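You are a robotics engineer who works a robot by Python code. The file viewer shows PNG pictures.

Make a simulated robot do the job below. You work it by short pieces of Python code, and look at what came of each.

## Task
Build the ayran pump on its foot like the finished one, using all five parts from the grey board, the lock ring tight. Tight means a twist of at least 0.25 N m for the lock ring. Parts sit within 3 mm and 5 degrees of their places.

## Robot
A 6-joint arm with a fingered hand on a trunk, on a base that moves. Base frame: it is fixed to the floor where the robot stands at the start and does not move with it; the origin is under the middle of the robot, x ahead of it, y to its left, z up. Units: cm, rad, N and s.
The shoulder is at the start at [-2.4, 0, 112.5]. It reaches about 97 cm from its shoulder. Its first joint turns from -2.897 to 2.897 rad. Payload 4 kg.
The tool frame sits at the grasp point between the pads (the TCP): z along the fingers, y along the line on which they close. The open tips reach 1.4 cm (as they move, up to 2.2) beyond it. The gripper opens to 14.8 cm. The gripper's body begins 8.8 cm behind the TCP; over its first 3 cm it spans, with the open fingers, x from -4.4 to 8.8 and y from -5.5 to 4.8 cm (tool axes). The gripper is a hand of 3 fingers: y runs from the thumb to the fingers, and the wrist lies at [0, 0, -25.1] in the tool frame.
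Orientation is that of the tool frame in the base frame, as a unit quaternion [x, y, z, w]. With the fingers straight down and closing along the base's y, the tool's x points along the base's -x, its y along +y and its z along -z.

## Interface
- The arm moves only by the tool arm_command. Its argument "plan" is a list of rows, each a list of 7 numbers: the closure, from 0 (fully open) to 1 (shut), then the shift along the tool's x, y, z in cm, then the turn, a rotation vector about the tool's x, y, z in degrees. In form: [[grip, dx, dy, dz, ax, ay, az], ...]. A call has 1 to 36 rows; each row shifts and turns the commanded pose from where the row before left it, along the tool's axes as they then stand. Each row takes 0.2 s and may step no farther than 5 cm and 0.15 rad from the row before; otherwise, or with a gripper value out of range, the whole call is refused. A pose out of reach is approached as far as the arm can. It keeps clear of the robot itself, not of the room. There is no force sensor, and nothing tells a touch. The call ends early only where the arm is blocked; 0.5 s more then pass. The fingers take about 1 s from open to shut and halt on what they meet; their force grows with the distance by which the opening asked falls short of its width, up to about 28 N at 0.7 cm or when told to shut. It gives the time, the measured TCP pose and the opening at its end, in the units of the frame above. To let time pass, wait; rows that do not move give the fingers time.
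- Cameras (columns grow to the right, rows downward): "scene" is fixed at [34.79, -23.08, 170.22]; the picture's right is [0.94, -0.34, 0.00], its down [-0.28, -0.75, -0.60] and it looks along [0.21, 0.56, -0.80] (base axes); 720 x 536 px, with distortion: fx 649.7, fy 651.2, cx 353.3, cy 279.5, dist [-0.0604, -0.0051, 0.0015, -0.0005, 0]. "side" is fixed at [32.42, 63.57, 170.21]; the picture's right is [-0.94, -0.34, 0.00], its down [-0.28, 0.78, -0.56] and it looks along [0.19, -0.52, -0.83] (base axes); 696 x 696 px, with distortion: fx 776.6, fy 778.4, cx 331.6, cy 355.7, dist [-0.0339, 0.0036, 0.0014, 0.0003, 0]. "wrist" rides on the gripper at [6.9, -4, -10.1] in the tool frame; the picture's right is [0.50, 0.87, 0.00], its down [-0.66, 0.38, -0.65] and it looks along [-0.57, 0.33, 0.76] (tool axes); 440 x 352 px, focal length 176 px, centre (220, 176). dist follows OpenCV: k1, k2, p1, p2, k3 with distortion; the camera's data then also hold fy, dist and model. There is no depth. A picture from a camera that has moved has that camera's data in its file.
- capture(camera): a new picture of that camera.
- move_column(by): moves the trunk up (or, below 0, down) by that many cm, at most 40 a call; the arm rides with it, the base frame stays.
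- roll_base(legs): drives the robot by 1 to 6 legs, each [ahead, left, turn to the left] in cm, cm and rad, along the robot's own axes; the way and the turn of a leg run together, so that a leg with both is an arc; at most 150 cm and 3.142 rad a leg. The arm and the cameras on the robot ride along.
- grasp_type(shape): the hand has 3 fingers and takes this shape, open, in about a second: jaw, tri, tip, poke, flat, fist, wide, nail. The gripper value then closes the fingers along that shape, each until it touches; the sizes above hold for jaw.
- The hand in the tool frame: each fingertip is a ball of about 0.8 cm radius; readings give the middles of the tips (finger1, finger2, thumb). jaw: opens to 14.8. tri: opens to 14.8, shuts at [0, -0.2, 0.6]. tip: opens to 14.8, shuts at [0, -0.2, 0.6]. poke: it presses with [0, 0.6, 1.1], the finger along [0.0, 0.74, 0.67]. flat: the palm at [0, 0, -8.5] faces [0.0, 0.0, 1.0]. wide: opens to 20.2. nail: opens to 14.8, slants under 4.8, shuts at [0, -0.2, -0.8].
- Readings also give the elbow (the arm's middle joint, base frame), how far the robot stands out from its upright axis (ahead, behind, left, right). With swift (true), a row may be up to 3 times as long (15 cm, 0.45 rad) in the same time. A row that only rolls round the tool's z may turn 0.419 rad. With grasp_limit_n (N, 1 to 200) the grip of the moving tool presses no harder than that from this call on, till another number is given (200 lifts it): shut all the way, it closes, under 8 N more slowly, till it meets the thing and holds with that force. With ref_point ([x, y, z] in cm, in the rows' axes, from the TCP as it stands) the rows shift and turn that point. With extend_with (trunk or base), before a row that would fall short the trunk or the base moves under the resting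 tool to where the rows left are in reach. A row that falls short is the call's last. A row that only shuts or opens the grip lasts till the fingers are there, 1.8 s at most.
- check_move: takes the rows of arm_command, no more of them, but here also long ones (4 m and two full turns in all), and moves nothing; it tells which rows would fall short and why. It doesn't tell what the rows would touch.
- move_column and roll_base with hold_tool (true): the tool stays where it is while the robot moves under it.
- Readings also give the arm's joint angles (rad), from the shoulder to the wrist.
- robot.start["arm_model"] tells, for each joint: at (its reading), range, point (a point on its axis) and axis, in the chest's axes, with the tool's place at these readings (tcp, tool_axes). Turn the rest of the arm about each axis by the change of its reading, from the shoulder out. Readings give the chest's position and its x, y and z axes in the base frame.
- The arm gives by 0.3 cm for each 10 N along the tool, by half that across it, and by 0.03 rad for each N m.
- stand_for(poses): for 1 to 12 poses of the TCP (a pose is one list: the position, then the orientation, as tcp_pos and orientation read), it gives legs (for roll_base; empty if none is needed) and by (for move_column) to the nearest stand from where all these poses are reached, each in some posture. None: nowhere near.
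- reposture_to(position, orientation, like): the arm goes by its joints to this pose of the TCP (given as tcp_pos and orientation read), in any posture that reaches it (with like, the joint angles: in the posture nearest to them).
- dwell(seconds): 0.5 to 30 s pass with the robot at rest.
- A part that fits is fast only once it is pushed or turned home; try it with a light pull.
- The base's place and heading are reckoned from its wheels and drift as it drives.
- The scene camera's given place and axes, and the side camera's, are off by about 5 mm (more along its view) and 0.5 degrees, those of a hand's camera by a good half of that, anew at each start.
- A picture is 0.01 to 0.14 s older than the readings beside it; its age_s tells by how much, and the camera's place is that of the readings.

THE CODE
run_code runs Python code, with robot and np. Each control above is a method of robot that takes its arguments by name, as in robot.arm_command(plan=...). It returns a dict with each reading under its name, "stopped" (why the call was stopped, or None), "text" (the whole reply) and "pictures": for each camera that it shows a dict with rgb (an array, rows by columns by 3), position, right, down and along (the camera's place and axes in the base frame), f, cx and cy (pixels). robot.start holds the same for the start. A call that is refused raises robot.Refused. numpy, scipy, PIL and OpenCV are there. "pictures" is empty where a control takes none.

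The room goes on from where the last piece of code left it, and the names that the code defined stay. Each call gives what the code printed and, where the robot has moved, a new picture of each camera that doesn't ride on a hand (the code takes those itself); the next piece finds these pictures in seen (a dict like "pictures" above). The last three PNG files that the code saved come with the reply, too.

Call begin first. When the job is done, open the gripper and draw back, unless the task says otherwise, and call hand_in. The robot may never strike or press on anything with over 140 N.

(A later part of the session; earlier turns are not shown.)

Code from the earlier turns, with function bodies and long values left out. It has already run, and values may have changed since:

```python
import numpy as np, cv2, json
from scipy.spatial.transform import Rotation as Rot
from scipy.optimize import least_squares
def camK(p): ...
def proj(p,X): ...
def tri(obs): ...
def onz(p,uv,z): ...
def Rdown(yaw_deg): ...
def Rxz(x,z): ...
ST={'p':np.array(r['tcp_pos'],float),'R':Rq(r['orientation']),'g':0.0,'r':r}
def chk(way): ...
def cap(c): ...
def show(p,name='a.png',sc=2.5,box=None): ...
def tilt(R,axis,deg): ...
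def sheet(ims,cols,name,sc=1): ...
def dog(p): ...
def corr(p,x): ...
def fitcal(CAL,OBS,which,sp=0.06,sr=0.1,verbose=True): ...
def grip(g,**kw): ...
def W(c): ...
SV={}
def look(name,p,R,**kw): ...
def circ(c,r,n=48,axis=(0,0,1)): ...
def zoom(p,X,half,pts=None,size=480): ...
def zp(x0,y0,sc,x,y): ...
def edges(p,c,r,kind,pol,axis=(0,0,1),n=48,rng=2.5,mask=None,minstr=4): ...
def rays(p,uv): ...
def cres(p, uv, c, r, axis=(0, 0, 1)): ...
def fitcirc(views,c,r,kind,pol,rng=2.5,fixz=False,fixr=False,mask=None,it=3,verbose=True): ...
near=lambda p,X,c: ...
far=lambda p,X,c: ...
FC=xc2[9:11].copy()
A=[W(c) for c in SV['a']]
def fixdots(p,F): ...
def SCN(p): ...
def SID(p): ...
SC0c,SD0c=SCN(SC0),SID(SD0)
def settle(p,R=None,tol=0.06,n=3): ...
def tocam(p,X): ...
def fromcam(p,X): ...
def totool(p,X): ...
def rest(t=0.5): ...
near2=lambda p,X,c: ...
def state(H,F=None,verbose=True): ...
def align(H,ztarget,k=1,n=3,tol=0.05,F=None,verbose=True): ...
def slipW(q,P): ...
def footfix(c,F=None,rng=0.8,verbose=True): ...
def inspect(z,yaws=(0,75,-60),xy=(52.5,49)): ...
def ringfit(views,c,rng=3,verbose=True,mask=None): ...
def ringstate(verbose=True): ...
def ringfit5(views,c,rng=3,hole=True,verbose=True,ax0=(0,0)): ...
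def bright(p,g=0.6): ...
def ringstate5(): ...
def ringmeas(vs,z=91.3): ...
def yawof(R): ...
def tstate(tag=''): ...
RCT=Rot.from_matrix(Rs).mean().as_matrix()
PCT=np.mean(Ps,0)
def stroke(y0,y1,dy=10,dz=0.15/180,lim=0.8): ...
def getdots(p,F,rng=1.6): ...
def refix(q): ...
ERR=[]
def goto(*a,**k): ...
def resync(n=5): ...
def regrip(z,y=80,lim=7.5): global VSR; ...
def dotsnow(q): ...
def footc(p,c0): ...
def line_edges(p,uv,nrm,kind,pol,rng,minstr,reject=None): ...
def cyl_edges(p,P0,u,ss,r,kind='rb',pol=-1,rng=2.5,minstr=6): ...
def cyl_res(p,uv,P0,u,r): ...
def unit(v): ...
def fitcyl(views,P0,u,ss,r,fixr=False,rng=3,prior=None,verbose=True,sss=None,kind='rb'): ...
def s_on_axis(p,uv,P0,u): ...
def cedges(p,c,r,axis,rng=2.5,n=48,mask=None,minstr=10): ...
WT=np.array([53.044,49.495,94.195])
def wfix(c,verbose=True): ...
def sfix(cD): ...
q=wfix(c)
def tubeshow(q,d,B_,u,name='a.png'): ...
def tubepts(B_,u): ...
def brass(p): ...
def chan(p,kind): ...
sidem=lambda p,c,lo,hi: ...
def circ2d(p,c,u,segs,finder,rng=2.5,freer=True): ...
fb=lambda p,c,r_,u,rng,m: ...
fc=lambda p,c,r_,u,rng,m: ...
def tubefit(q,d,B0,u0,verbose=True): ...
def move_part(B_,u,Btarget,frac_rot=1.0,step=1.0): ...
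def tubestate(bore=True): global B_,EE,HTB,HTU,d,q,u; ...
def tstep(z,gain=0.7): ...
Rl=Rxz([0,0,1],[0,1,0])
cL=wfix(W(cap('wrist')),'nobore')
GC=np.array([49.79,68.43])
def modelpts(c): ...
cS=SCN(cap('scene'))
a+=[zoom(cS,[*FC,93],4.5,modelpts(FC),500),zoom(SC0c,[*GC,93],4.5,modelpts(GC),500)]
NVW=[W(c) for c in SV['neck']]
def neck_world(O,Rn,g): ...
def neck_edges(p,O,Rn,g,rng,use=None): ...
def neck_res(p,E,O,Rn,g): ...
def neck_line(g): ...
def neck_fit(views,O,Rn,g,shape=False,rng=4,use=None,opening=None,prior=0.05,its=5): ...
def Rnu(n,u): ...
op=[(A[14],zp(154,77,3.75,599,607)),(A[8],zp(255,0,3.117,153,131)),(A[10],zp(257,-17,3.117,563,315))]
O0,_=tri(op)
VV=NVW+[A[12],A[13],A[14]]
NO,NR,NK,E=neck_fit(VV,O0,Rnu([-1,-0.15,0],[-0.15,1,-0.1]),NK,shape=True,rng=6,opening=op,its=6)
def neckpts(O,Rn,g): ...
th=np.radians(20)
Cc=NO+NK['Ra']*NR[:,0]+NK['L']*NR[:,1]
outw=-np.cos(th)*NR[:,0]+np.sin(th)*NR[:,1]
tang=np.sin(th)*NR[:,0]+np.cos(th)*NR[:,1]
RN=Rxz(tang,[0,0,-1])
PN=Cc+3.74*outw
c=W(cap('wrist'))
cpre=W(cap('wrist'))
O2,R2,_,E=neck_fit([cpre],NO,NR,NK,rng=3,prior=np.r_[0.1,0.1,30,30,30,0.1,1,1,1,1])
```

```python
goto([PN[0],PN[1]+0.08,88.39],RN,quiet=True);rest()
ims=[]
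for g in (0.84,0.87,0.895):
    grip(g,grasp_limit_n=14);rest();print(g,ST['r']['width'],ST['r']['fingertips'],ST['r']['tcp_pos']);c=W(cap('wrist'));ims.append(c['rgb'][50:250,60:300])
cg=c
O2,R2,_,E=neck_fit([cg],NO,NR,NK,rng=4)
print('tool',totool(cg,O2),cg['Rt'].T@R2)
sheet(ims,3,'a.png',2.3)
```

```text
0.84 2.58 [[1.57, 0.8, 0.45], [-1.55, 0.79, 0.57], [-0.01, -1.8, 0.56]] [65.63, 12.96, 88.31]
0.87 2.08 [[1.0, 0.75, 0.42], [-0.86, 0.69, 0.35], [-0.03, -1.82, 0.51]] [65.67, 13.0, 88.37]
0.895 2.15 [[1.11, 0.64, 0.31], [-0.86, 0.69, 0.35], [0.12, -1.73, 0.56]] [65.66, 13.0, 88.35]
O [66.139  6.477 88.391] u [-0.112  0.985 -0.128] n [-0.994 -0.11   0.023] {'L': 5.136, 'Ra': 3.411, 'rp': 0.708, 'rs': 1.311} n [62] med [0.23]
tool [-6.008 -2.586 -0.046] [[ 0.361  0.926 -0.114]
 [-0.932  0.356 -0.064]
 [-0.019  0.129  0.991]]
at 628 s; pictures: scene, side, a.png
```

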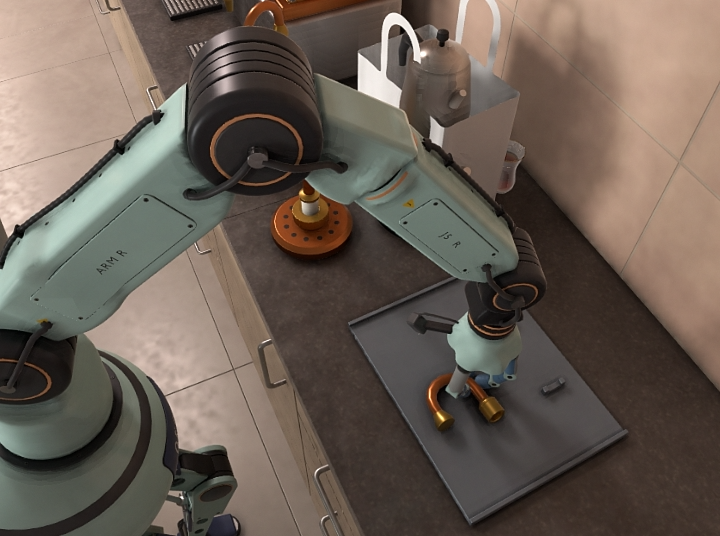

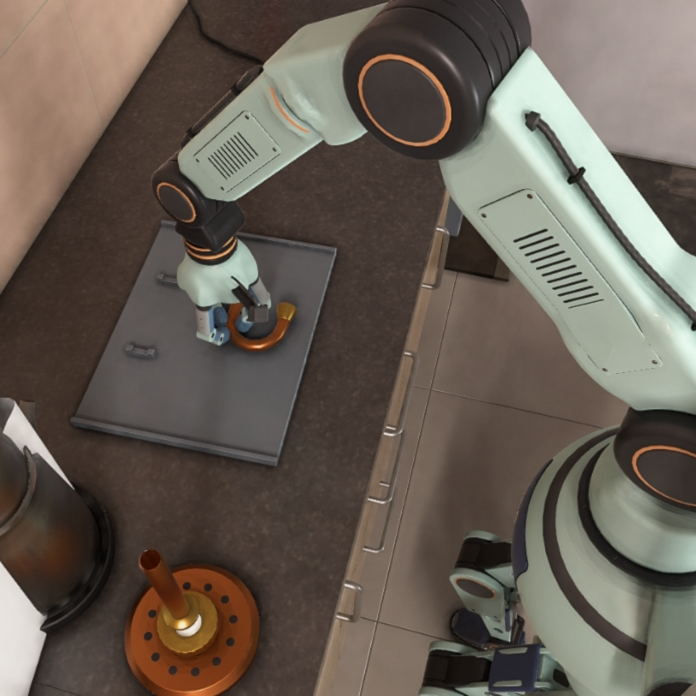

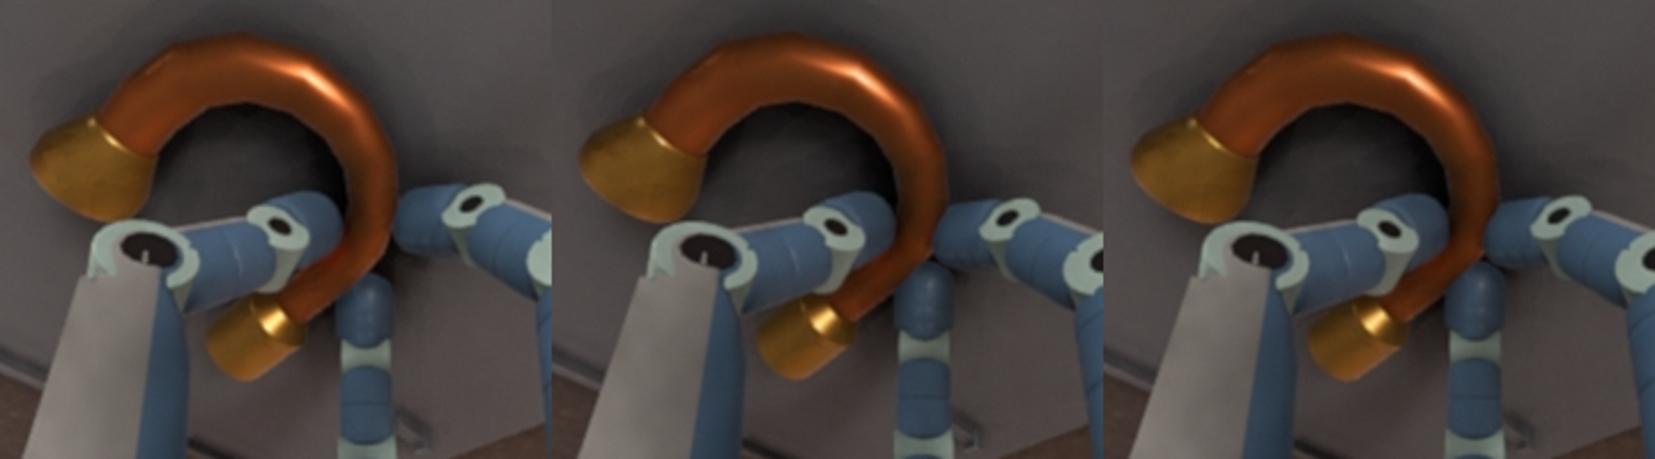

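```python
HNO,HNR=tocam(cg,O2),camK(cg)[2]@R2
def neckhand(verbose=True,rng=4):
    global HNO,HNR
    rest();c=W(cap('wrist'));O0,R0=fromcam(c,HNO),camK(c)[2].T@HNR
    O2,R2,_,E=neck_fit([c],O0,R0,NK,rng=rng)
    print('  tool O',totool(c,O2),'u',c['Rt'].T@R2[:,1],'n',c['Rt'].T@R2[:,0],'w',ST['r']['width'],ST['r']['fingertips'])
    HNO,HNR=tocam(c,O2),camK(c)[2]@R2;return c
ims=[cg['rgb'][50:250,60:300]]
goto(ST['p']+[0,0,1.0],step=0.3,quiet=True);c=neckhand();ims.append(c['rgb'][50:250,60:300])
rest(2.0);c=neckhand();ims.append(c['rgb'][50:250,60:300])
sheet(ims,3,'a.png',2.3)
```

```text
O [65.797  6.662 89.265] u [-0.104  0.984 -0.143] n [-0.993 -0.112 -0.047] {'L': 5.136, 'Ra': 3.411, 'rp': 0.708, 'rs': 1.311} n [63] med [0.25]
  tool O [-5.743 -2.585  0.048] u [0.921 0.362 0.143] n [ 0.359 -0.932  0.05 ] w 2.09 [[1.09, 0.52, 0.27], [-0.9, 0.6, 0.4], [0.01, -1.81, 0.53]]
O [65.961  6.751 88.866] u [-0.142  0.987 -0.068] n [-0.985 -0.148 -0.089] {'L': 5.136, 'Ra': 3.411, 'rp': 0.708, 'rs': 1.311} n [61] med [0.26]
  tool O [-5.749 -2.402  0.436] u [0.942 0.329 0.068] n [ 0.323 -0.942  0.092] w 2.09 [[1.07, 0.53, 0.27], [-0.9, 0.6, 0.4], [0.01, -1.81, 0.53]]
at 633 s; pictures: scene, side, a.png
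```

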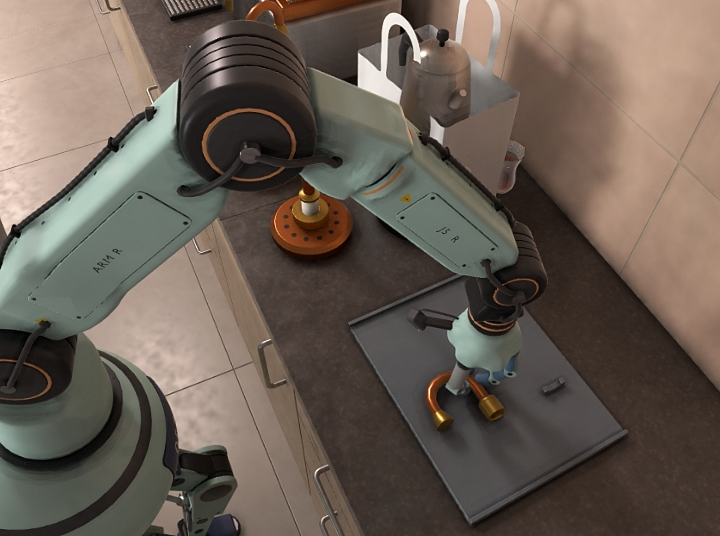

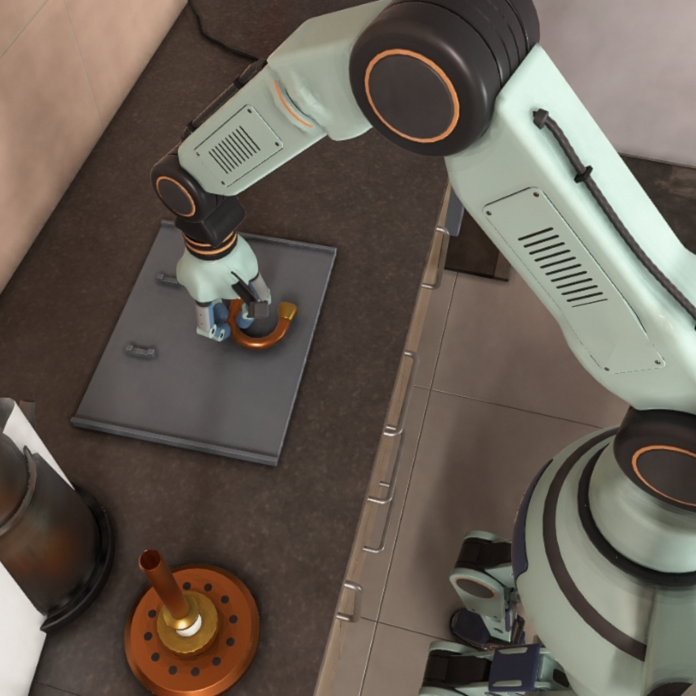

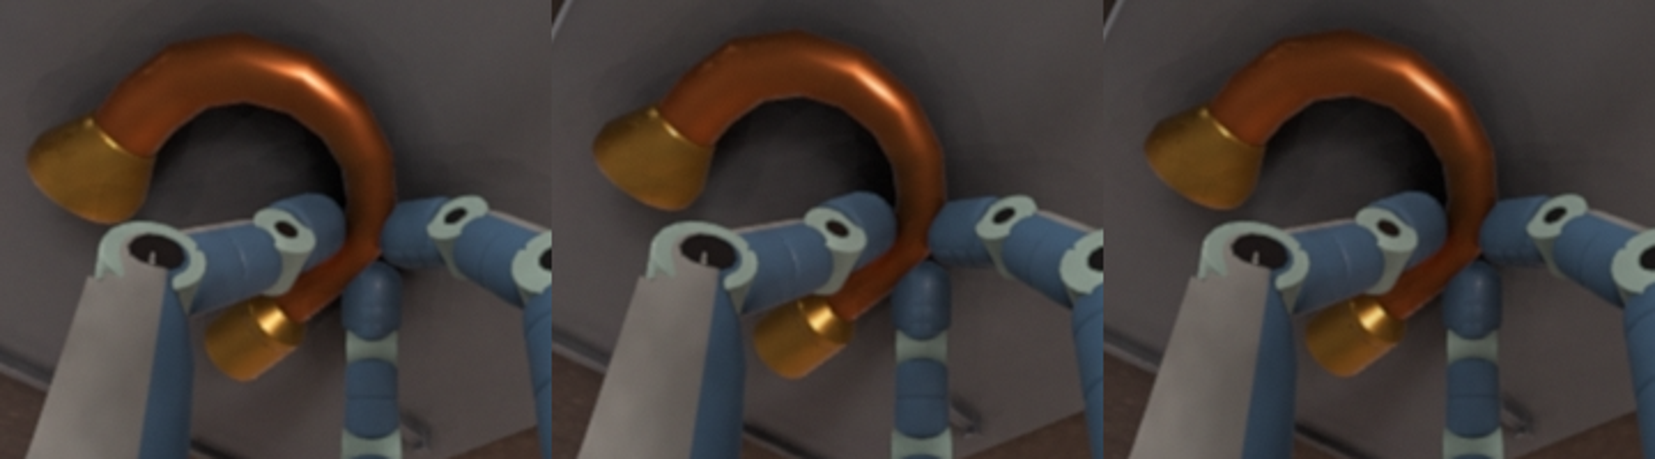

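```python
ims=[c['rgb'][50:250,60:300]]
goto(ST['p']+[0,0,1.0],step=0.3,quiet=True);c=neckhand();ims.append(c['rgb'][50:250,60:300])
rest(3.0);c=neckhand();ims.append(c['rgb'][50:250,60:300])
sheet(ims,3,'a.png',2.3)
```

```text
O [65.959  6.702 89.818] u [-0.138  0.986 -0.089] n [-0.988 -0.144 -0.062] {'L': 5.136, 'Ra': 3.411, 'rp': 0.708, 'rs': 1.311} n [61] med [0.21]
  tool O [-5.782 -2.467  0.555] u [0.939 0.333 0.089] n [ 0.328 -0.942  0.065] w 2.08 [[1.07, 0.53, 0.27], [-0.9, 0.6, 0.4], [0.01, -1.81, 0.53]]
O [65.834  6.621 90.044] u [-0.112  0.986 -0.126] n [-0.991 -0.12  -0.057] {'L': 5.136, 'Ra': 3.411, 'rp': 0.708, 'rs': 1.311} n [63] med [0.18]
  tool O [-5.796 -2.614  0.319] u [0.926 0.356 0.126] n [ 0.351 -0.935  0.06 ] w 2.08 [[1.07, 0.53, 0.27], [-0.9, 0.6, 0.4], [0.01, -1.81, 0.53]]
at 638 s; pictures: scene, side, a.png
```

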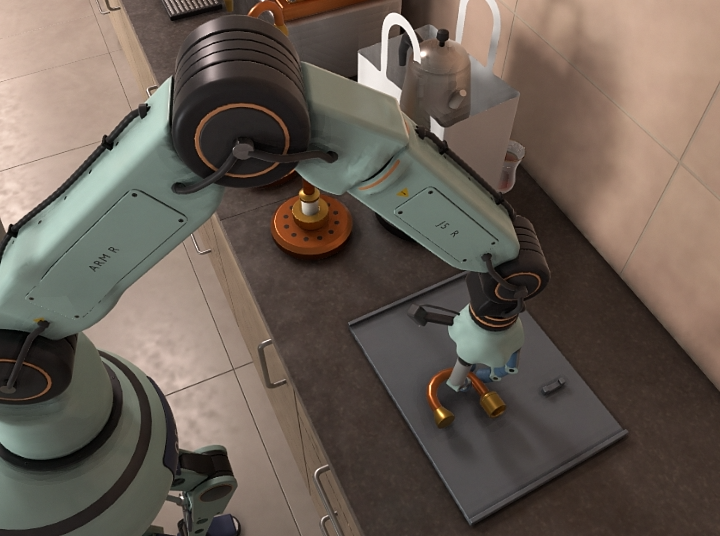

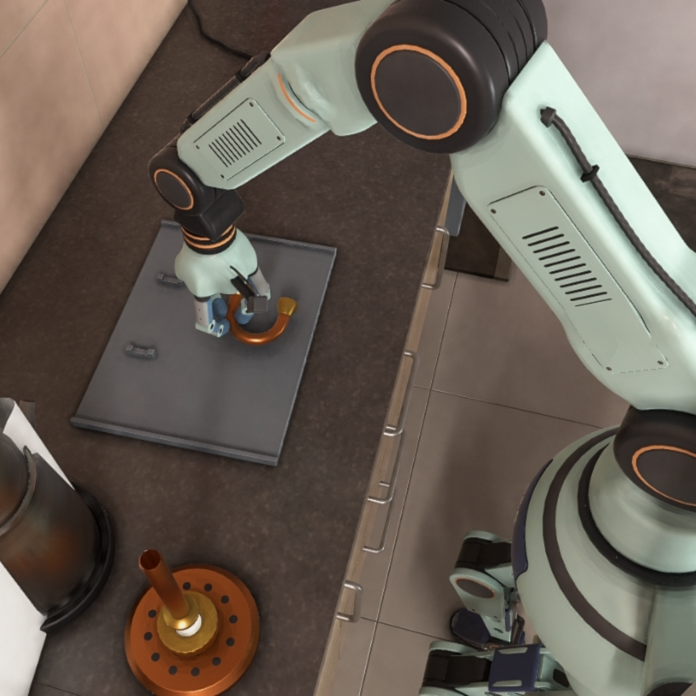

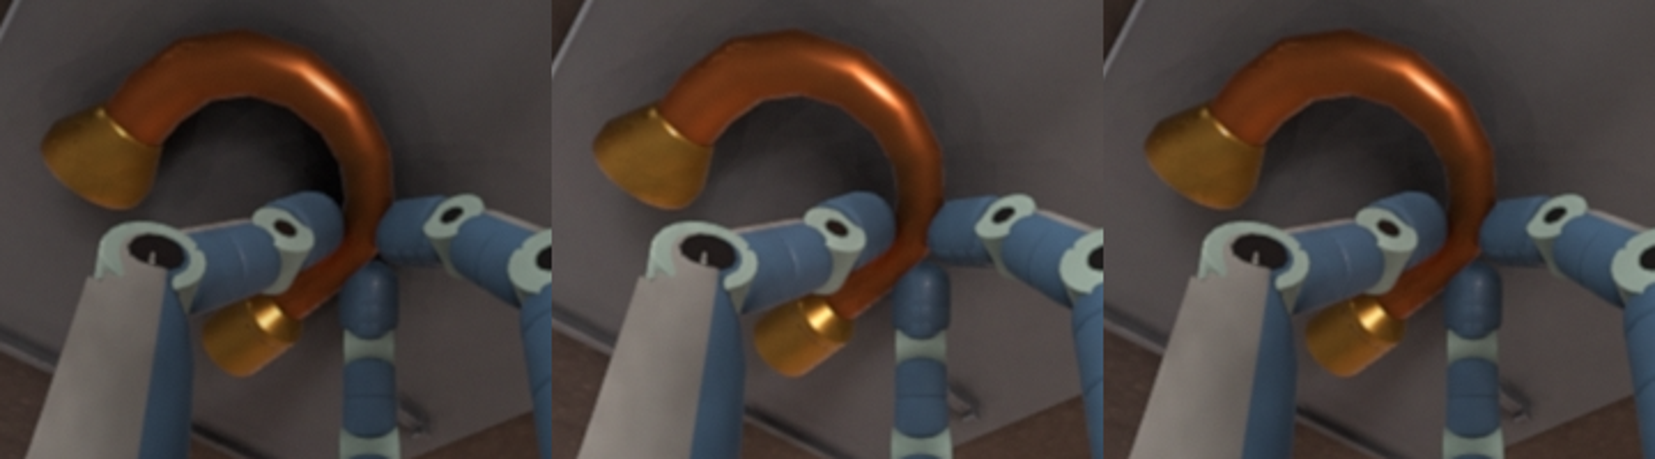

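```python
ut=unit([0.935,0.34,0.105])
def R_for(ut,az):
    zt=unit(np.array([0,0,1.])-ut*ut[2]);Mt=np.column_stack([ut,zt,np.cross(ut,zt)])
    h=np.array([np.cos(np.radians(az)),np.sin(np.radians(az)),0]);Mw=np.column_stack([[0,0,1],h,np.cross([0,0,1],h)]);return Mw@Mt.T
RK=R_for(ut,90)
def slerp(Ra_,Rb_,t): return Ra_@Rot.from_rotvec(t*Rot.from_matrix(Ra_.T@Rb_).as_rotvec()).as_matrix()
chk([([64,16,100],RN),([60,24,105],slerp(RN,RK,0.5)),([56,32,110],RK),([54,40,118],RK),([53.5,48.5,118],RK),([53.5,48.5,113],RK)])
goto([64,16,99],RN,step=1.5,quiet=True)
goto([60,24,104],slerp(RN,RK,0.5),step=1.5,astep=0.07,quiet=True)
goto([56,32,110],RK,step=1.5,astep=0.07)
c=neckhand();cS=SCN(cap('scene'));cD=SID(cap('side'))
O0,R0=fromcam(c,HNO),camK(c)[2].T@HNR
sheet([zoom(v,O0+[-3,0,4],8,neckpts(O0,R0,NK),560) for v in (c,cS,cD)],3,'a.png')
```

```text
every row is in reach
fingertips at the last pose, as now bent (base frame): [[53.7, 48.6, 114.2], [54.4, 48.8, 112.4], [51.9, 49.0, 112.4]]
 t 645.1 pos [ 56.01  31.8  109.89] err [ 0.01 -0.2  -0.11] rerr [-0.108  0.26   0.125] w 2.04 q [ 0.368  0.623  0.     1.979  1.288  1.854 -1.532] 
O [ 55.786  32.578 103.388] u [-0.001  0.06   0.998] n [-0.997  0.077 -0.006] {'L': 5.136, 'Ra': 3.411, 'rp': 0.708, 'rs': 1.311} n [37] med [0.25]
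  tool O [-6.096 -2.433  0.14 ] u [0.928 0.335 0.162] n [ 0.326 -0.942  0.078] w 2.04 [[1.1, 0.51, 0.48], [-0.9, 0.6, 0.4], [0.01, -1.81, 0.53]]
at 646 s; pictures: scene, side, a.png
```

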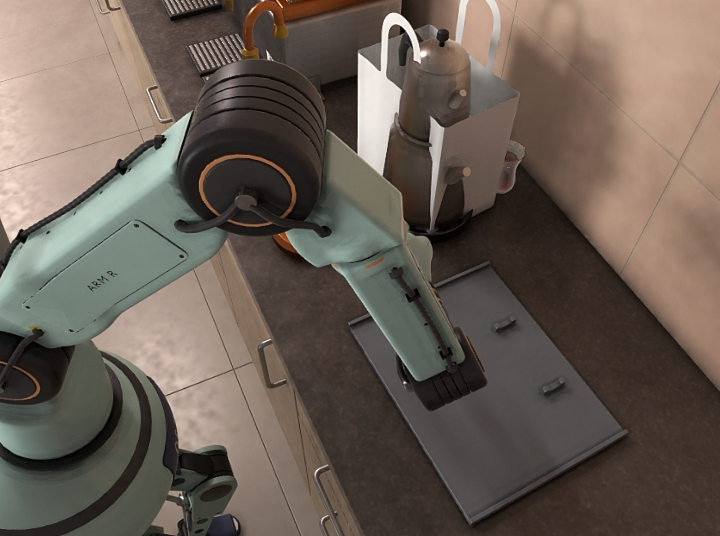

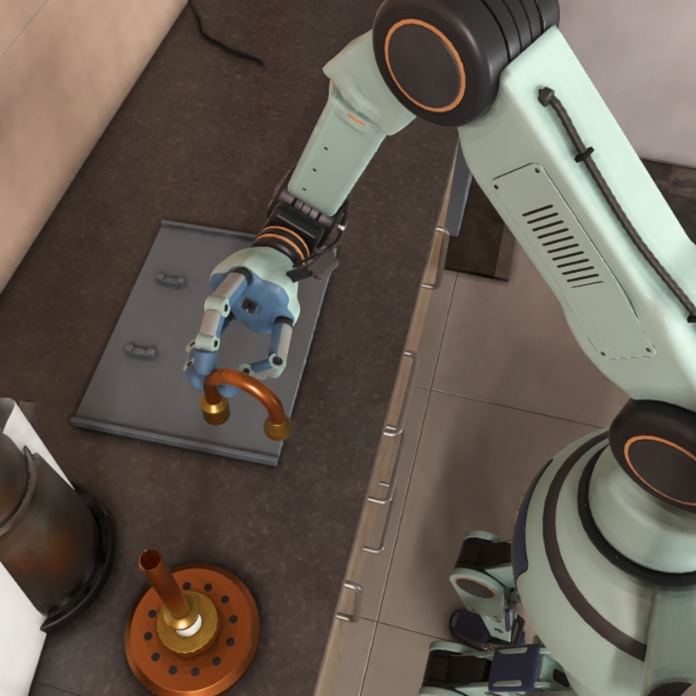

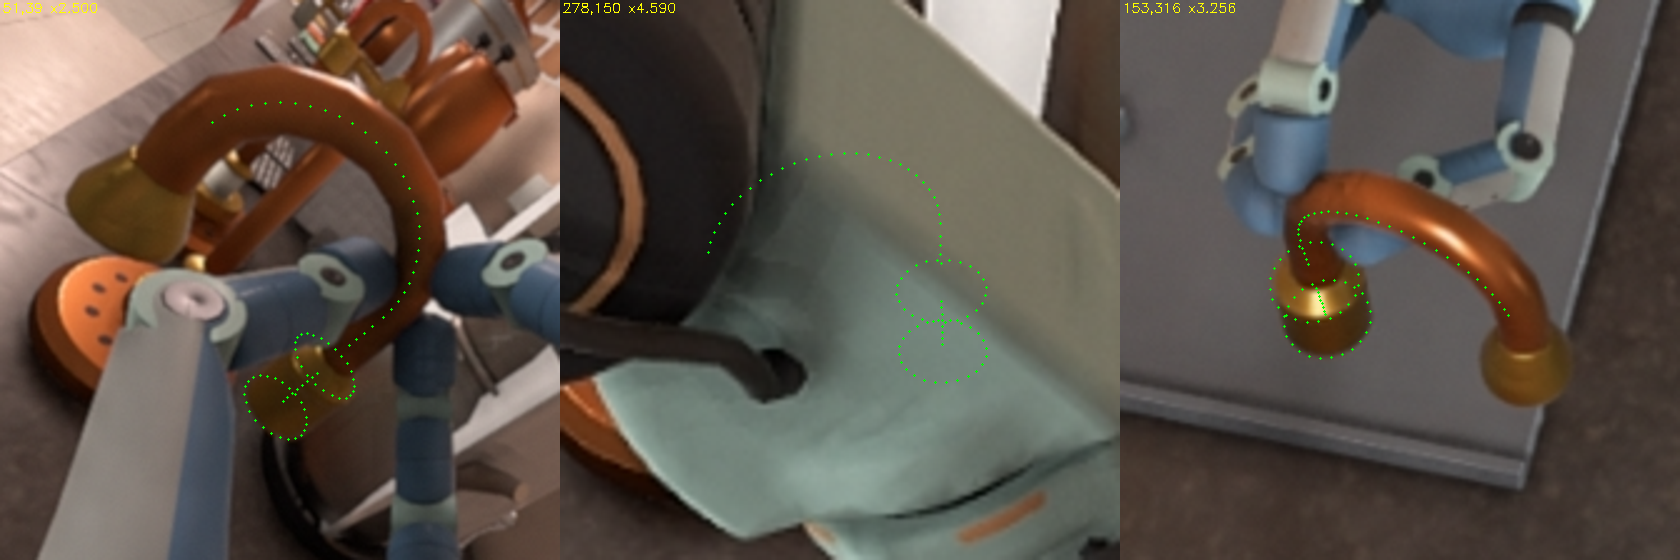

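```python
NS=[(c,sfix(cD)[0])]
for p,R in [([58,30,110],tilt(RK,[1,0,0],-35)),([56,34,112],R_for(ut,115)),([54,36,114],R_for(ut,70)),([54,40,119],RK),([55,40,119],tilt(RK,[1,0,0],-25)),([54,44,119],RK)]:
    goto(p,R,step=1.5,astep=0.07,quiet=True);rest();NS.append((W(cap('wrist')),sfix(SID(cap('side')))[0]))
print(ST['r']['fingertips'])
sheet([v[0]['rgb'][40:260,50:300] for v in NS],4,'a.png',1.6)
ims=[]
for cw,cd in NS:
    O0,R0=fromcam(cw,HNO),camK(cw)[2].T@HNR;ims.append(zoom(cd,O0+R0@[3,4,0],7,neckpts(O0,R0,NK),400))
sheet(ims,4,'b.png')
```

```text
[[1.1, 0.51, 0.48], [-0.9, 0.6, 0.4], [0.04, -1.73, 0.46]]
at 661 s; pictures: scene, side, a.png, b.png
```

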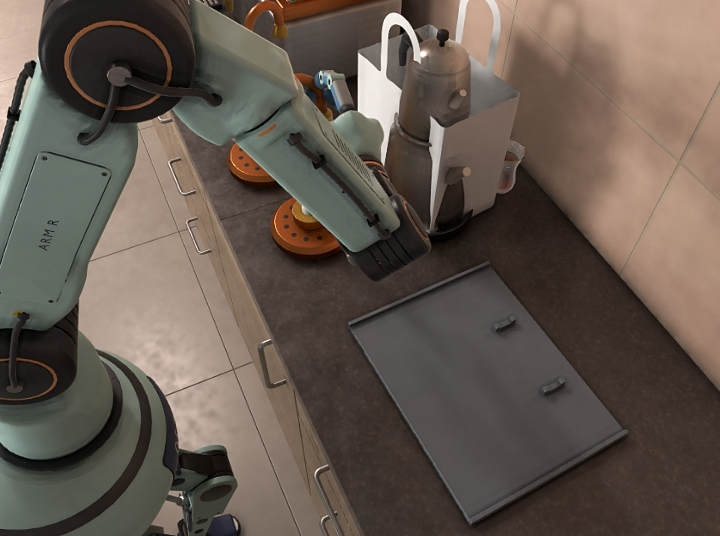

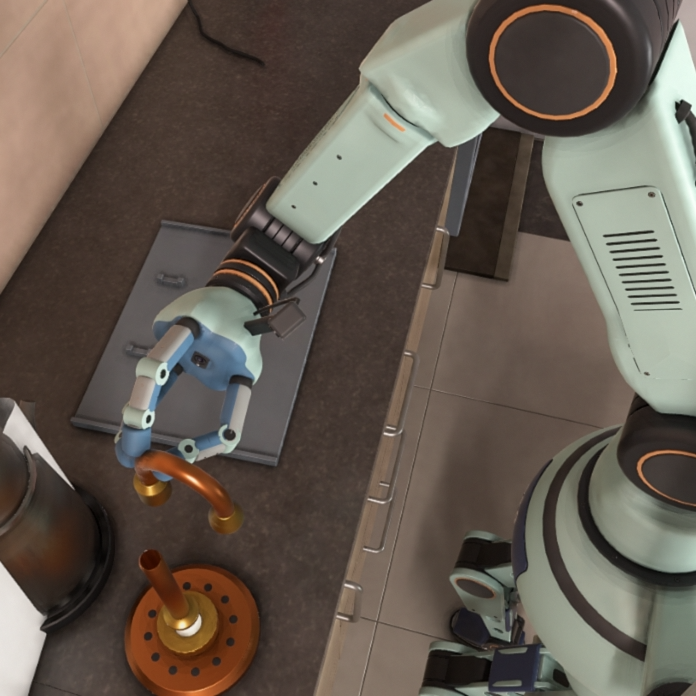

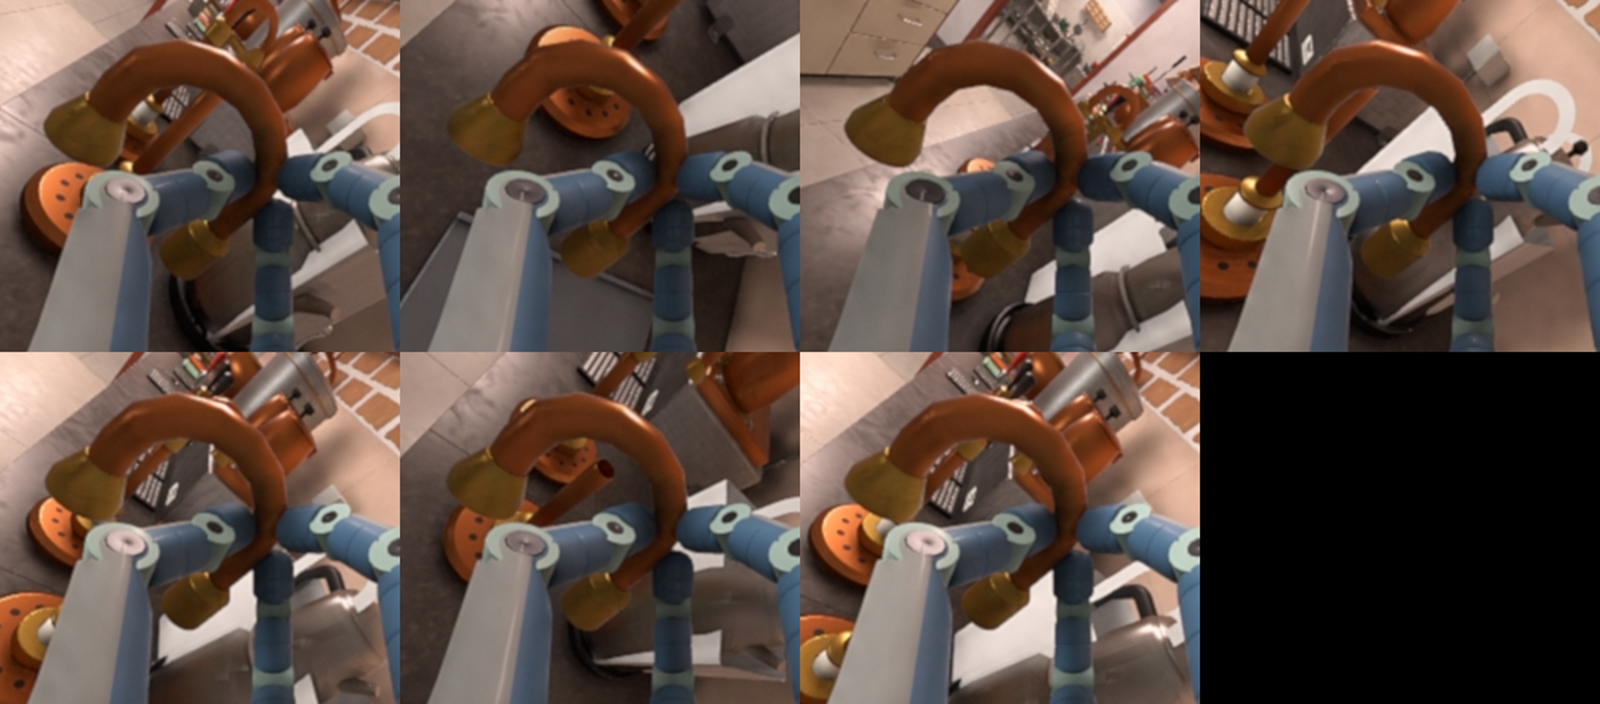

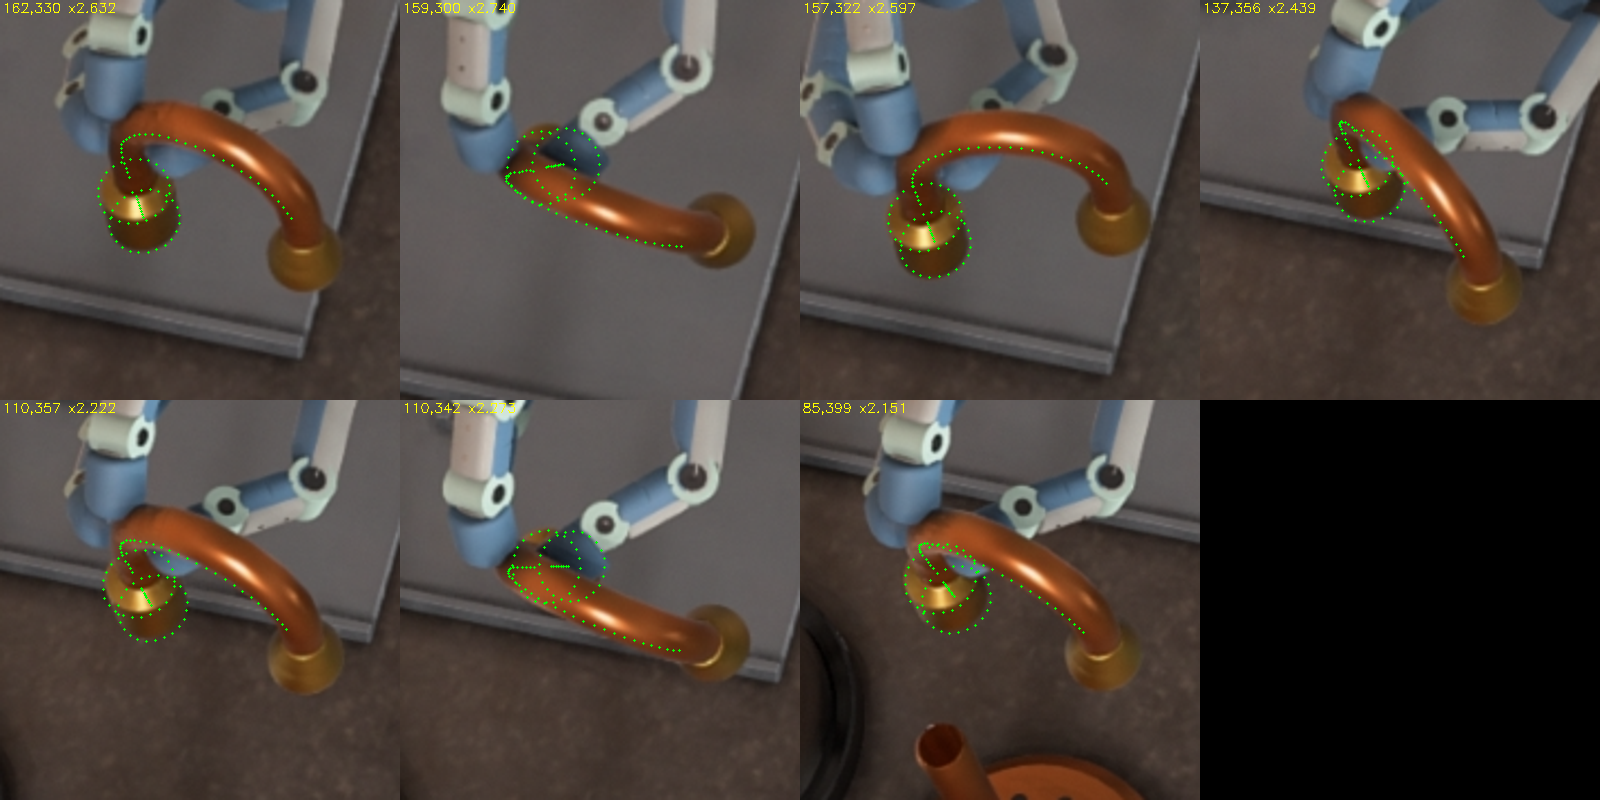

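```python
def sidecorr(d,dp):
    # shift the side camera, re-aiming it so that the foot keeps its place in the picture
    F3=np.r_[FC,88.45];K,dd,Rc,pc=camK(d);a,b=unit(F3-pc),unit(F3-pc-dp);Q=Rot.from_rotvec(np.cross(a,b)).as_matrix();R2=Rc@Q.T
    return dict(d,position=pc+dp,right=R2[0],down=R2[1],along=R2[2])
def joint_neck(NS,HNO,HNR,rng=4.5,its=5,fit_cam=True,dp0=np.zeros(3)):
    n=len(NS);x=np.zeros(9+3*n)
    def mk(x,j):
        cw,cd=NS[j];cw=dict(cw,position=cw['position']+x[9+3*j:12+3*j]);cd=sidecorr(cd,dp0+x[6:9])
        o=HNO+x[:3];Rr=Rot.from_rotvec(x[3:6]/5).as_matrix()@HNR
        return cw,cd,fromcam(cw,o),camK(cw)[2].T@Rr,o,Rr
    for it in range(its):
        E=[];R_=rng if it<2 else 1.8
        for j in range(n):
            cw,cd,O,Rn,_,_=mk(x,j);u_=Rn[:,1];steep=abs(unit(O-cd['position'])@u_)>0.975
            ew=neck_edges(cw,O,Rn,NK,min(R_,2.5));ed=neck_edges(cd,O,Rn,NK,R_,lambda i,k,S:(i>=19) or (k==0 and not steep))
            def nearm(p): 
                t=p['position']-O;t=unit(t-u_*(t@u_));return lambda X:unit(X-O)@t>0.25
            cw_=edges(cw,O,NK['rs'],'rb',-1,axis=u_,rng=min(R_,2.5),mask=nearm(cw),minstr=7)
            cd_=edges(cd,O,NK['rs'],'rb',-1,axis=u_,rng=R_,mask=nearm(cd),minstr=7) if not steep else np.zeros((0,2))
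            E.append((ew,ed,cw_,cd_))
        def parts(y):
            out=[]
            for j in range(n):
                cw,cd,O,Rn,_,_=mk(y,j);e=E[j]
                out.append([neck_res(cw,e[0],O,Rn,NK)*0.5,neck_res(cd,e[1],O,Rn,NK),cres(cw,e[2],O,NK['rs'],Rn[:,1])*0.5,cres(cd,e[3],O,NK['rs'],Rn[:,1])])
            return out
        def f(y):
            y=y-1;return np.concatenate([np.concatenate(p) for p in parts(y)]+[y[:6]*0.05,y[6:9]*(2.5 if fit_cam else 300),y[9:]*12])
        rr=least_squares(f,x+1,loss='soft_l1',f_scale=0.5);x=rr.x-1
    print('cam',dp0+x[6:9],'noise',x[9:].reshape(-1,3).round(2).tolist())
    for p in parts(x): print([ (len(a),round(float(np.median(np.abs(a))),2) if len(a) else None) for a in p])
    cw,cd,O,Rn,o,Rr=mk(x,n-1);print('O',O,'u',Rn[:,1],'tool O',totool(cw,O),'u',cw['Rt'].T@Rn[:,1])
    return o,Rr,dp0+x[6:9],[mk(x,j) for j in range(n)]
cw=NS[0][0];O0,R0=fromcam(cw,HNO),camK(cw)[2].T@HNR
R0=Rnu([-1,0.03,0],[0,0.0,1]);O0=O0+[0.05,-0.05,0.1]
HNO2,HNR2,DPS,MK=joint_neck(NS,tocam(cw,O0),camK(cw)[2]@R0)
ims=[zoom(m[1],m[2]+m[3]@[3,4,0],7,neckpts(m[2],m[3],NK),400) for m in MK]+[zoom(MK[1][0],MK[1][2]+MK[1][3]@[3,4,0],7,neckpts(MK[1][2],MK[1][3],NK),400)]
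sheet(ims,4,'b.png')
```

```text
cam [0.105 1.461 0.031] noise [[-0.0, -0.13, -0.02], [-0.35, -0.27, 0.01], [0.11, -0.0, 0.01], [-0.01, -0.04, 0.01], [0.01, 0.02, 0.0], [-0.02, 0.2, -0.02], [0.05, 0.1, 0.01]]
[(39, 0.3), (47, 0.2), (18, 0.58), (20, 0.21)]
[(36, 0.26), (42, 0.16), (17, 0.38), (0, None)]
[(40, 0.23), (49, 0.19), (3, 0.24), (21, 0.1)]
[(48, 0.18), (40, 0.2), (14, 0.21), (19, 0.09)]
[(40, 0.27), (45, 0.29), (20, 0.43), (16, 0.15)]
[(46, 0.21), (40, 0.19), (20, 0.33), (0, None)]
[(37, 0.2), (39, 0.29), (20, 0.34), (13, 0.48)]
O [ 54.547  44.91  111.693] u [-0.041  0.051  0.998] tool O [-6.157 -2.181  0.48 ] u [0.945 0.311 0.101]
at 661 s; pictures: b.png
```

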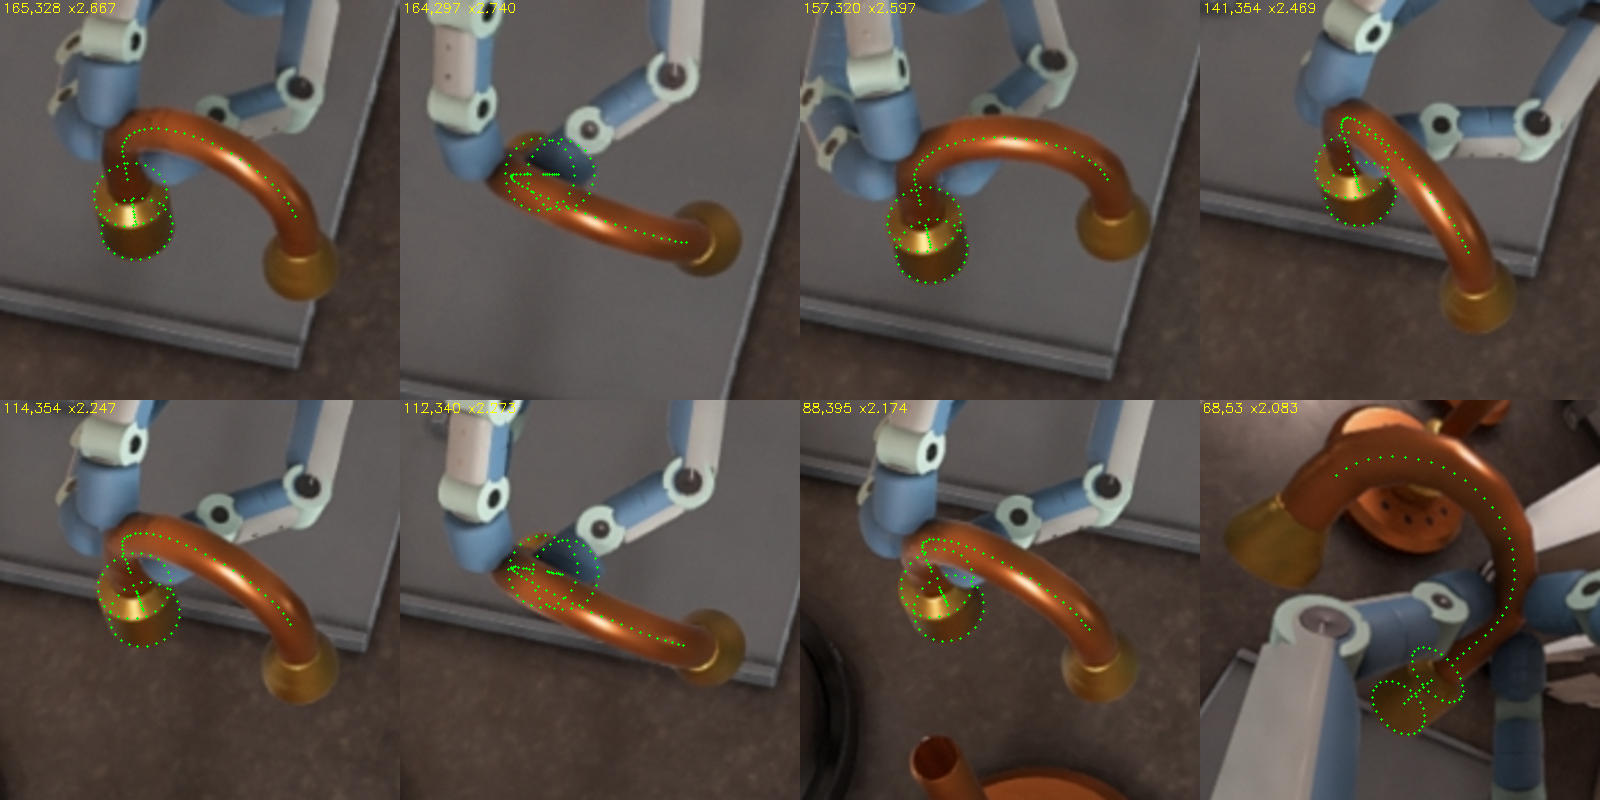

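```python
for e in ERR[-8:]: print(e[:3],np.degrees(e[3:]))
print(ST['r']['text']);print(ST['p'],ST['R'])
for cw,cd in NS:
    K,dd,Rc,pc=camK(cw);print(cw['tcp'],cw['Rt'].T@(pc-cw['tcp'])-PCT,np.degrees(Rot.from_matrix(Rc@cw['Rt']@RCT.T).as_rotvec()),cd['cx'],cd['cy'])
```

```text
[-0.09 -0.15 -0.07] [ 0.02   0.128 -0.11 ]
[ 0.01 -0.2  -0.11] [-0.108  0.26   0.125]
[ 0.08  0.05 -0.16] [-0.231 -0.064 -0.016]
[ 0.25 -0.34 -0.15] [-3.114 -0.46  -2.219]
[ 0.3  -0.01 -0.38] [-2.82  -0.669 -1.995]
[ 0.52  0.1  -0.64] [-2.659 -0.471 -2.286]
[ 0.45  0.16 -0.68] [-3.113 -0.571 -2.174]
[ 0.4   0.12 -0.82] [-2.95  -0.65  -2.289]
clock: 661.4
tcp_pos: [54.38, 44.1, 118.19]
orientation: [0.402, 0.559, 0.604, -0.401]
width: 2.04
shape: jaw
fingertips: [[1.1, 0.51, 0.48], [-0.9, 0.6, 0.4], [0.04, -1.73, 0.46]]
joint angles: [0.11, 0.312, 0.0, 2.166, 1.539, 1.665, -1.401]
elbow: [33.31, 21.73, 144.92]
trunk travel left (down, up): [-27.5, 4.2]
robot x, y, heading: [16.08, 23.45, -0.001]
stands out: [43.4, 27.8, 33.1, 26.0]
chest position: [10.69, 23.62, 112.9]
chest axes: [[0.9912, -0.0017, -0.1323], [0.0017, 1.0, 0.0], [0.1323, -0.0002, 0.9912]]
[ 54.  44. 119.] [[-0.342  0.94   0.   ]
 [-0.099 -0.036  0.994]
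 [ 0.935  0.34   0.105]]
[ 56.    31.77 109.9 ] [-0.072  0.022 -0.047] [ 0.02   0.124 -0.091] 331.84236266959664 355.69666041753015
[ 58.1   30.05 109.81] [ 0.07   0.093 -0.043] [-0.203  0.05  -0.068] 331.8417299477869 355.6761928339369
[ 56.25  33.68 111.83] [-0.153 -0.134 -0.178] [ 0.047  0.048 -0.059] 331.84165468670585 355.69963473931665
[ 54.3   35.99 113.63] [-0.114  0.026 -0.104] [ 0.027  0.102 -0.07 ] 331.84473198302237 355.7057256087132
[ 54.51  40.1  118.35] [-0.094 -0.05   0.05 ] [-0.167  0.014  0.059] 331.8581555953526 355.71651204757876
[ 55.44  40.15 118.34] [-0.104 -0.136 -0.203] [-0.032 -0.157 -0.11 ] 331.85076363025723 355.7081027171968
[ 54.38  44.1  118.19] [-0.162  0.096 -0.028] [-0.088  0.057 -0.072] 331.8522542756025 355.71189929244537
at 661 s; pictures: none, as the robot has not moved
```

```python
resync(4)
d=NS[-1][1]
ut_,Et,_,m_=circ2d(d,np.r_[WT[:2],109.6],np.array([0,0,1.]),[(0,0.9,-1.1,0.25)],fc,rng=3,freer=False)
print('top by side cam',onz(d,ut_,109.6)[:2]-WT[:2],m_,len(Et))
cw=NS[5][0];print('top in wrist',proj(cw,np.r_[WT[:2],109.6]))
cw5=wfix(cw,'nobore')
uw,Ew,_,m_=circ2d(cw5,np.r_[WT[:2],109.6],np.array([0,0,1.]),[(0,0.9,-1.1,0.25)],fc,rng=3,freer=False);print(uw,m_,len(Ew),tri([(cw5,uw),(d,ut_)]),WT)
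a,b,rr_,E=fitcyl([cL],np.r_[WT[:2],95],[0,0,1],np.arange(1.5,9,0.3),0.9,fixr=True,prior=np.array([3,3,20,20,1]))
sheet([zoom(cw5,np.r_[WT[:2],107],5,np.vstack([circ(np.r_[WT[:2],109.6],0.9,16),[np.r_[WT[:2],z] for z in range(96,110)]]),560),zoom(d,np.r_[WT[:2],104],5,np.vstack([circ(np.r_[WT[:2],109.6],0.9,16),[np.r_[WT[:2],z] for z in range(96,110)]]),560)],2,'a.png')
TT=np.r_[WT[:2],109.6]
rr=least_squares(lambda y:np.r_[(proj(sidecorr(d,y-1),TT)[0]-ut_)/0.5,(y-1)/0.7],np.ones(3));DP0=rr.x-1;print('side shift',DP0)
UP=[NS[i] for i in (0,2,3,4,6)]
HNO2,HNR2,DPS,MK=joint_neck(UP,HNO2,HNR2,fit_cam=False,dp0=DP0)
```

```text
resync [ 0.418  0.092 -0.63 ] [-2.886 -0.59  -2.186]
top by side cam [-0.132 -0.023] 0.22020855467243572 27
top in wrist [[177.865 112.841]]
wrist shift [-0.004 -0.065 -0.021] dots 2 bore pts 0
[177.596 113.465] 0.19735196277666592 28 (array([ 53.027,  49.435, 109.437]), [0.06, 0.06]) [53.044 49.495 94.195]
axis pt [53.064 49.597 95.   ] dir [0.007 0.008 1.   ] r 0.900 n [45] med 0.11
side shift [0.432 0.163 0.215]
cam [0.432 0.163 0.215] noise [[0.01, -0.22, -0.02], [0.14, -0.13, 0.02], [0.02, -0.23, 0.02], [0.06, -0.27, 0.05], [0.09, -0.21, 0.1]]
[(39, 0.34), (47, 0.3), (16, 0.63), (20, 0.2)]
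[(41, 0.27), (49, 0.2), (3, 0.36), (21, 0.1)]
[(46, 0.2), (39, 0.19), (14, 0.31), (19, 0.11)]
[(39, 0.19), (43, 0.21), (20, 0.3), (16, 0.11)]
[(38, 0.25), (40, 0.34), (20, 0.27), (13, 0.49)]
O [ 54.586  44.643 111.786] u [-0.041  0.039  0.998] tool O [-6.075 -2.097  0.219] u [0.946 0.312 0.088]
at 661 s; pictures: a.png
```

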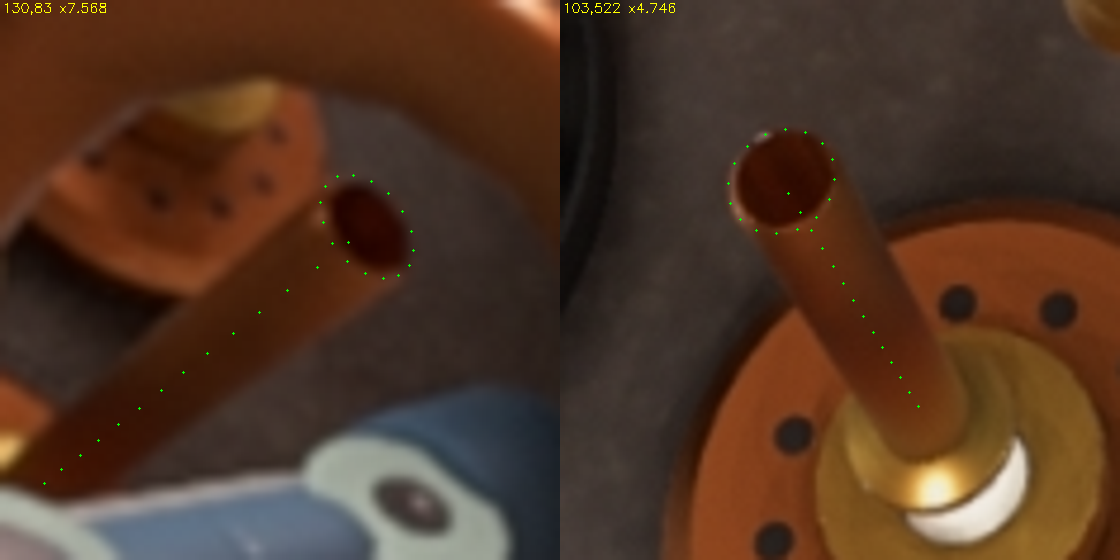

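```python
HNO,HNR=HNO2,HNR2;TT=np.array([53.04,49.47,109.55])
def neckstate(free=False,verbose=True):
    """hand shift from the side view (in-hand pose fixed), or with free=True the whole pose from both views"""
    global q,d,O,Rn
    rest();q=W(cap('wrist'));d=sidecorr(sfix(SID(cap('side')))[0],DP0)
    O0,R0=fromcam(q,HNO),camK(q)[2].T@HNR;x=np.zeros(9)
    def mk(x):
        cw=dict(q,position=q['position']+x[:3]+[0,-0.15,-0.05]);o=HNO+x[3:6];Rr=Rot.from_rotvec(x[6:9]/5).as_matrix()@HNR
        return cw,fromcam(cw,o),camK(cw)[2].T@Rr
    for it in range(4):
        cw,O,Rn=mk(x);R_=3.5 if it<2 else 1.8;u_=Rn[:,1]
        def nearm(p):
            t=p['position']-O;t=unit(t-u_*(t@u_));return lambda X:unit(X-O)@t>-0.1
        ew=neck_edges(cw,O,Rn,NK,2.5);ed=neck_edges(d,O,Rn,NK,R_,lambda i,k,S:(i>=19) or k==0)
        cd_=edges(d,O,NK['rs'],'brass',-1,axis=u_,rng=R_,mask=nearm(d),minstr=5)
        def parts(y):
            cw,O,Rn=mk(y);return [neck_res(cw,ew,O,Rn,NK)*0.5,neck_res(d,ed,O,Rn,NK),cres(d,cd_,O,NK['rs'],Rn[:,1])]
        f=lambda y:np.concatenate(parts(y-1)+[(y[:3]-1)*[4,4,12],(y[3:]-1)*(3 if free else 60)])
        rr=least_squares(f,x+1,loss='soft_l1',f_scale=0.5);x=rr.x-1
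    q,O,Rn=mk(x)
    print('cmd',ST['p'],'read',ST['r']['tcp_pos'],'opening-top',O-TT,'lean',np.degrees(Rn[:2,1]).round(1),'shift',x[:3].round(2),'slip',x[3:].round(2) if free else '',[(len(a),round(float(np.median(np.abs(a))),2) if len(a) else None) for a in parts(x)])
def neckshow(name='a.png'):
    pts=np.vstack([neckpts(O,Rn,NK),circ(TT,0.9,16)])
    sheet([zoom(bright(q,0.8),O+Rn@[0.5,1,0],4,pts,520),zoom(d,O+Rn@[2,2,0],5.5,pts,520),zoom(bright(q,0.8),O+Rn@[0.5,1,0],4,None,520),zoom(d,O+Rn@[2,2,0],5.5,None,520)],2,name)
neckstate()
move_part(O,Rn[:,1],[O[0]-1,O[1]+2,111.8]);neckstate()
move_part(O,Rn[:,1],TT+[0,0,1.3]);neckstate()
move_part(O,Rn[:,1],TT+[0,0,0.5],frac_rot=0);neckstate(free=True);neckshow()
```

```text
cmd [ 54.418  44.093 118.37 ] read [54.38, 44.1, 118.2] opening-top [ 1.607 -4.879  2.092] lean [-2.4  2.2] shift [ 0.15 -0.11  0.01] slip  [(42, 0.3), (40, 2.44), (3, 3.0)]
cmd [ 53.695  45.844 118.51 ] read [53.73, 45.8, 118.32] opening-top [ 0.58  -2.982  2.237] lean [ 0.2 -0.1] shift [ 0.27 -0.15  0.01] slip  [(43, 0.28), (39, 2.71), (5, 4.01)]
cmd [ 53.097  48.842 117.575] read [53.14, 49.0, 117.32] opening-top [0.041 0.14  1.283] lean [ 0.1 -0.1] shift [ 0.26 -0.06  0.02] slip  [(44, 0.32), (34, 1.75), (0, None)]
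cmd [ 53.056  48.702 116.791] read [53.26, 48.66, 116.56] opening-top [ 0.339 -0.156  0.587] lean [-0.1  1.3] shift [ 0.3  -0.17  0.01] slip [ 0.04  0.09  0.01  0.02 -0.12 -0.12] [(49, 0.22), (35, 3.54), (1, 1.67)]
at 666 s; pictures: scene, side, a.png
```

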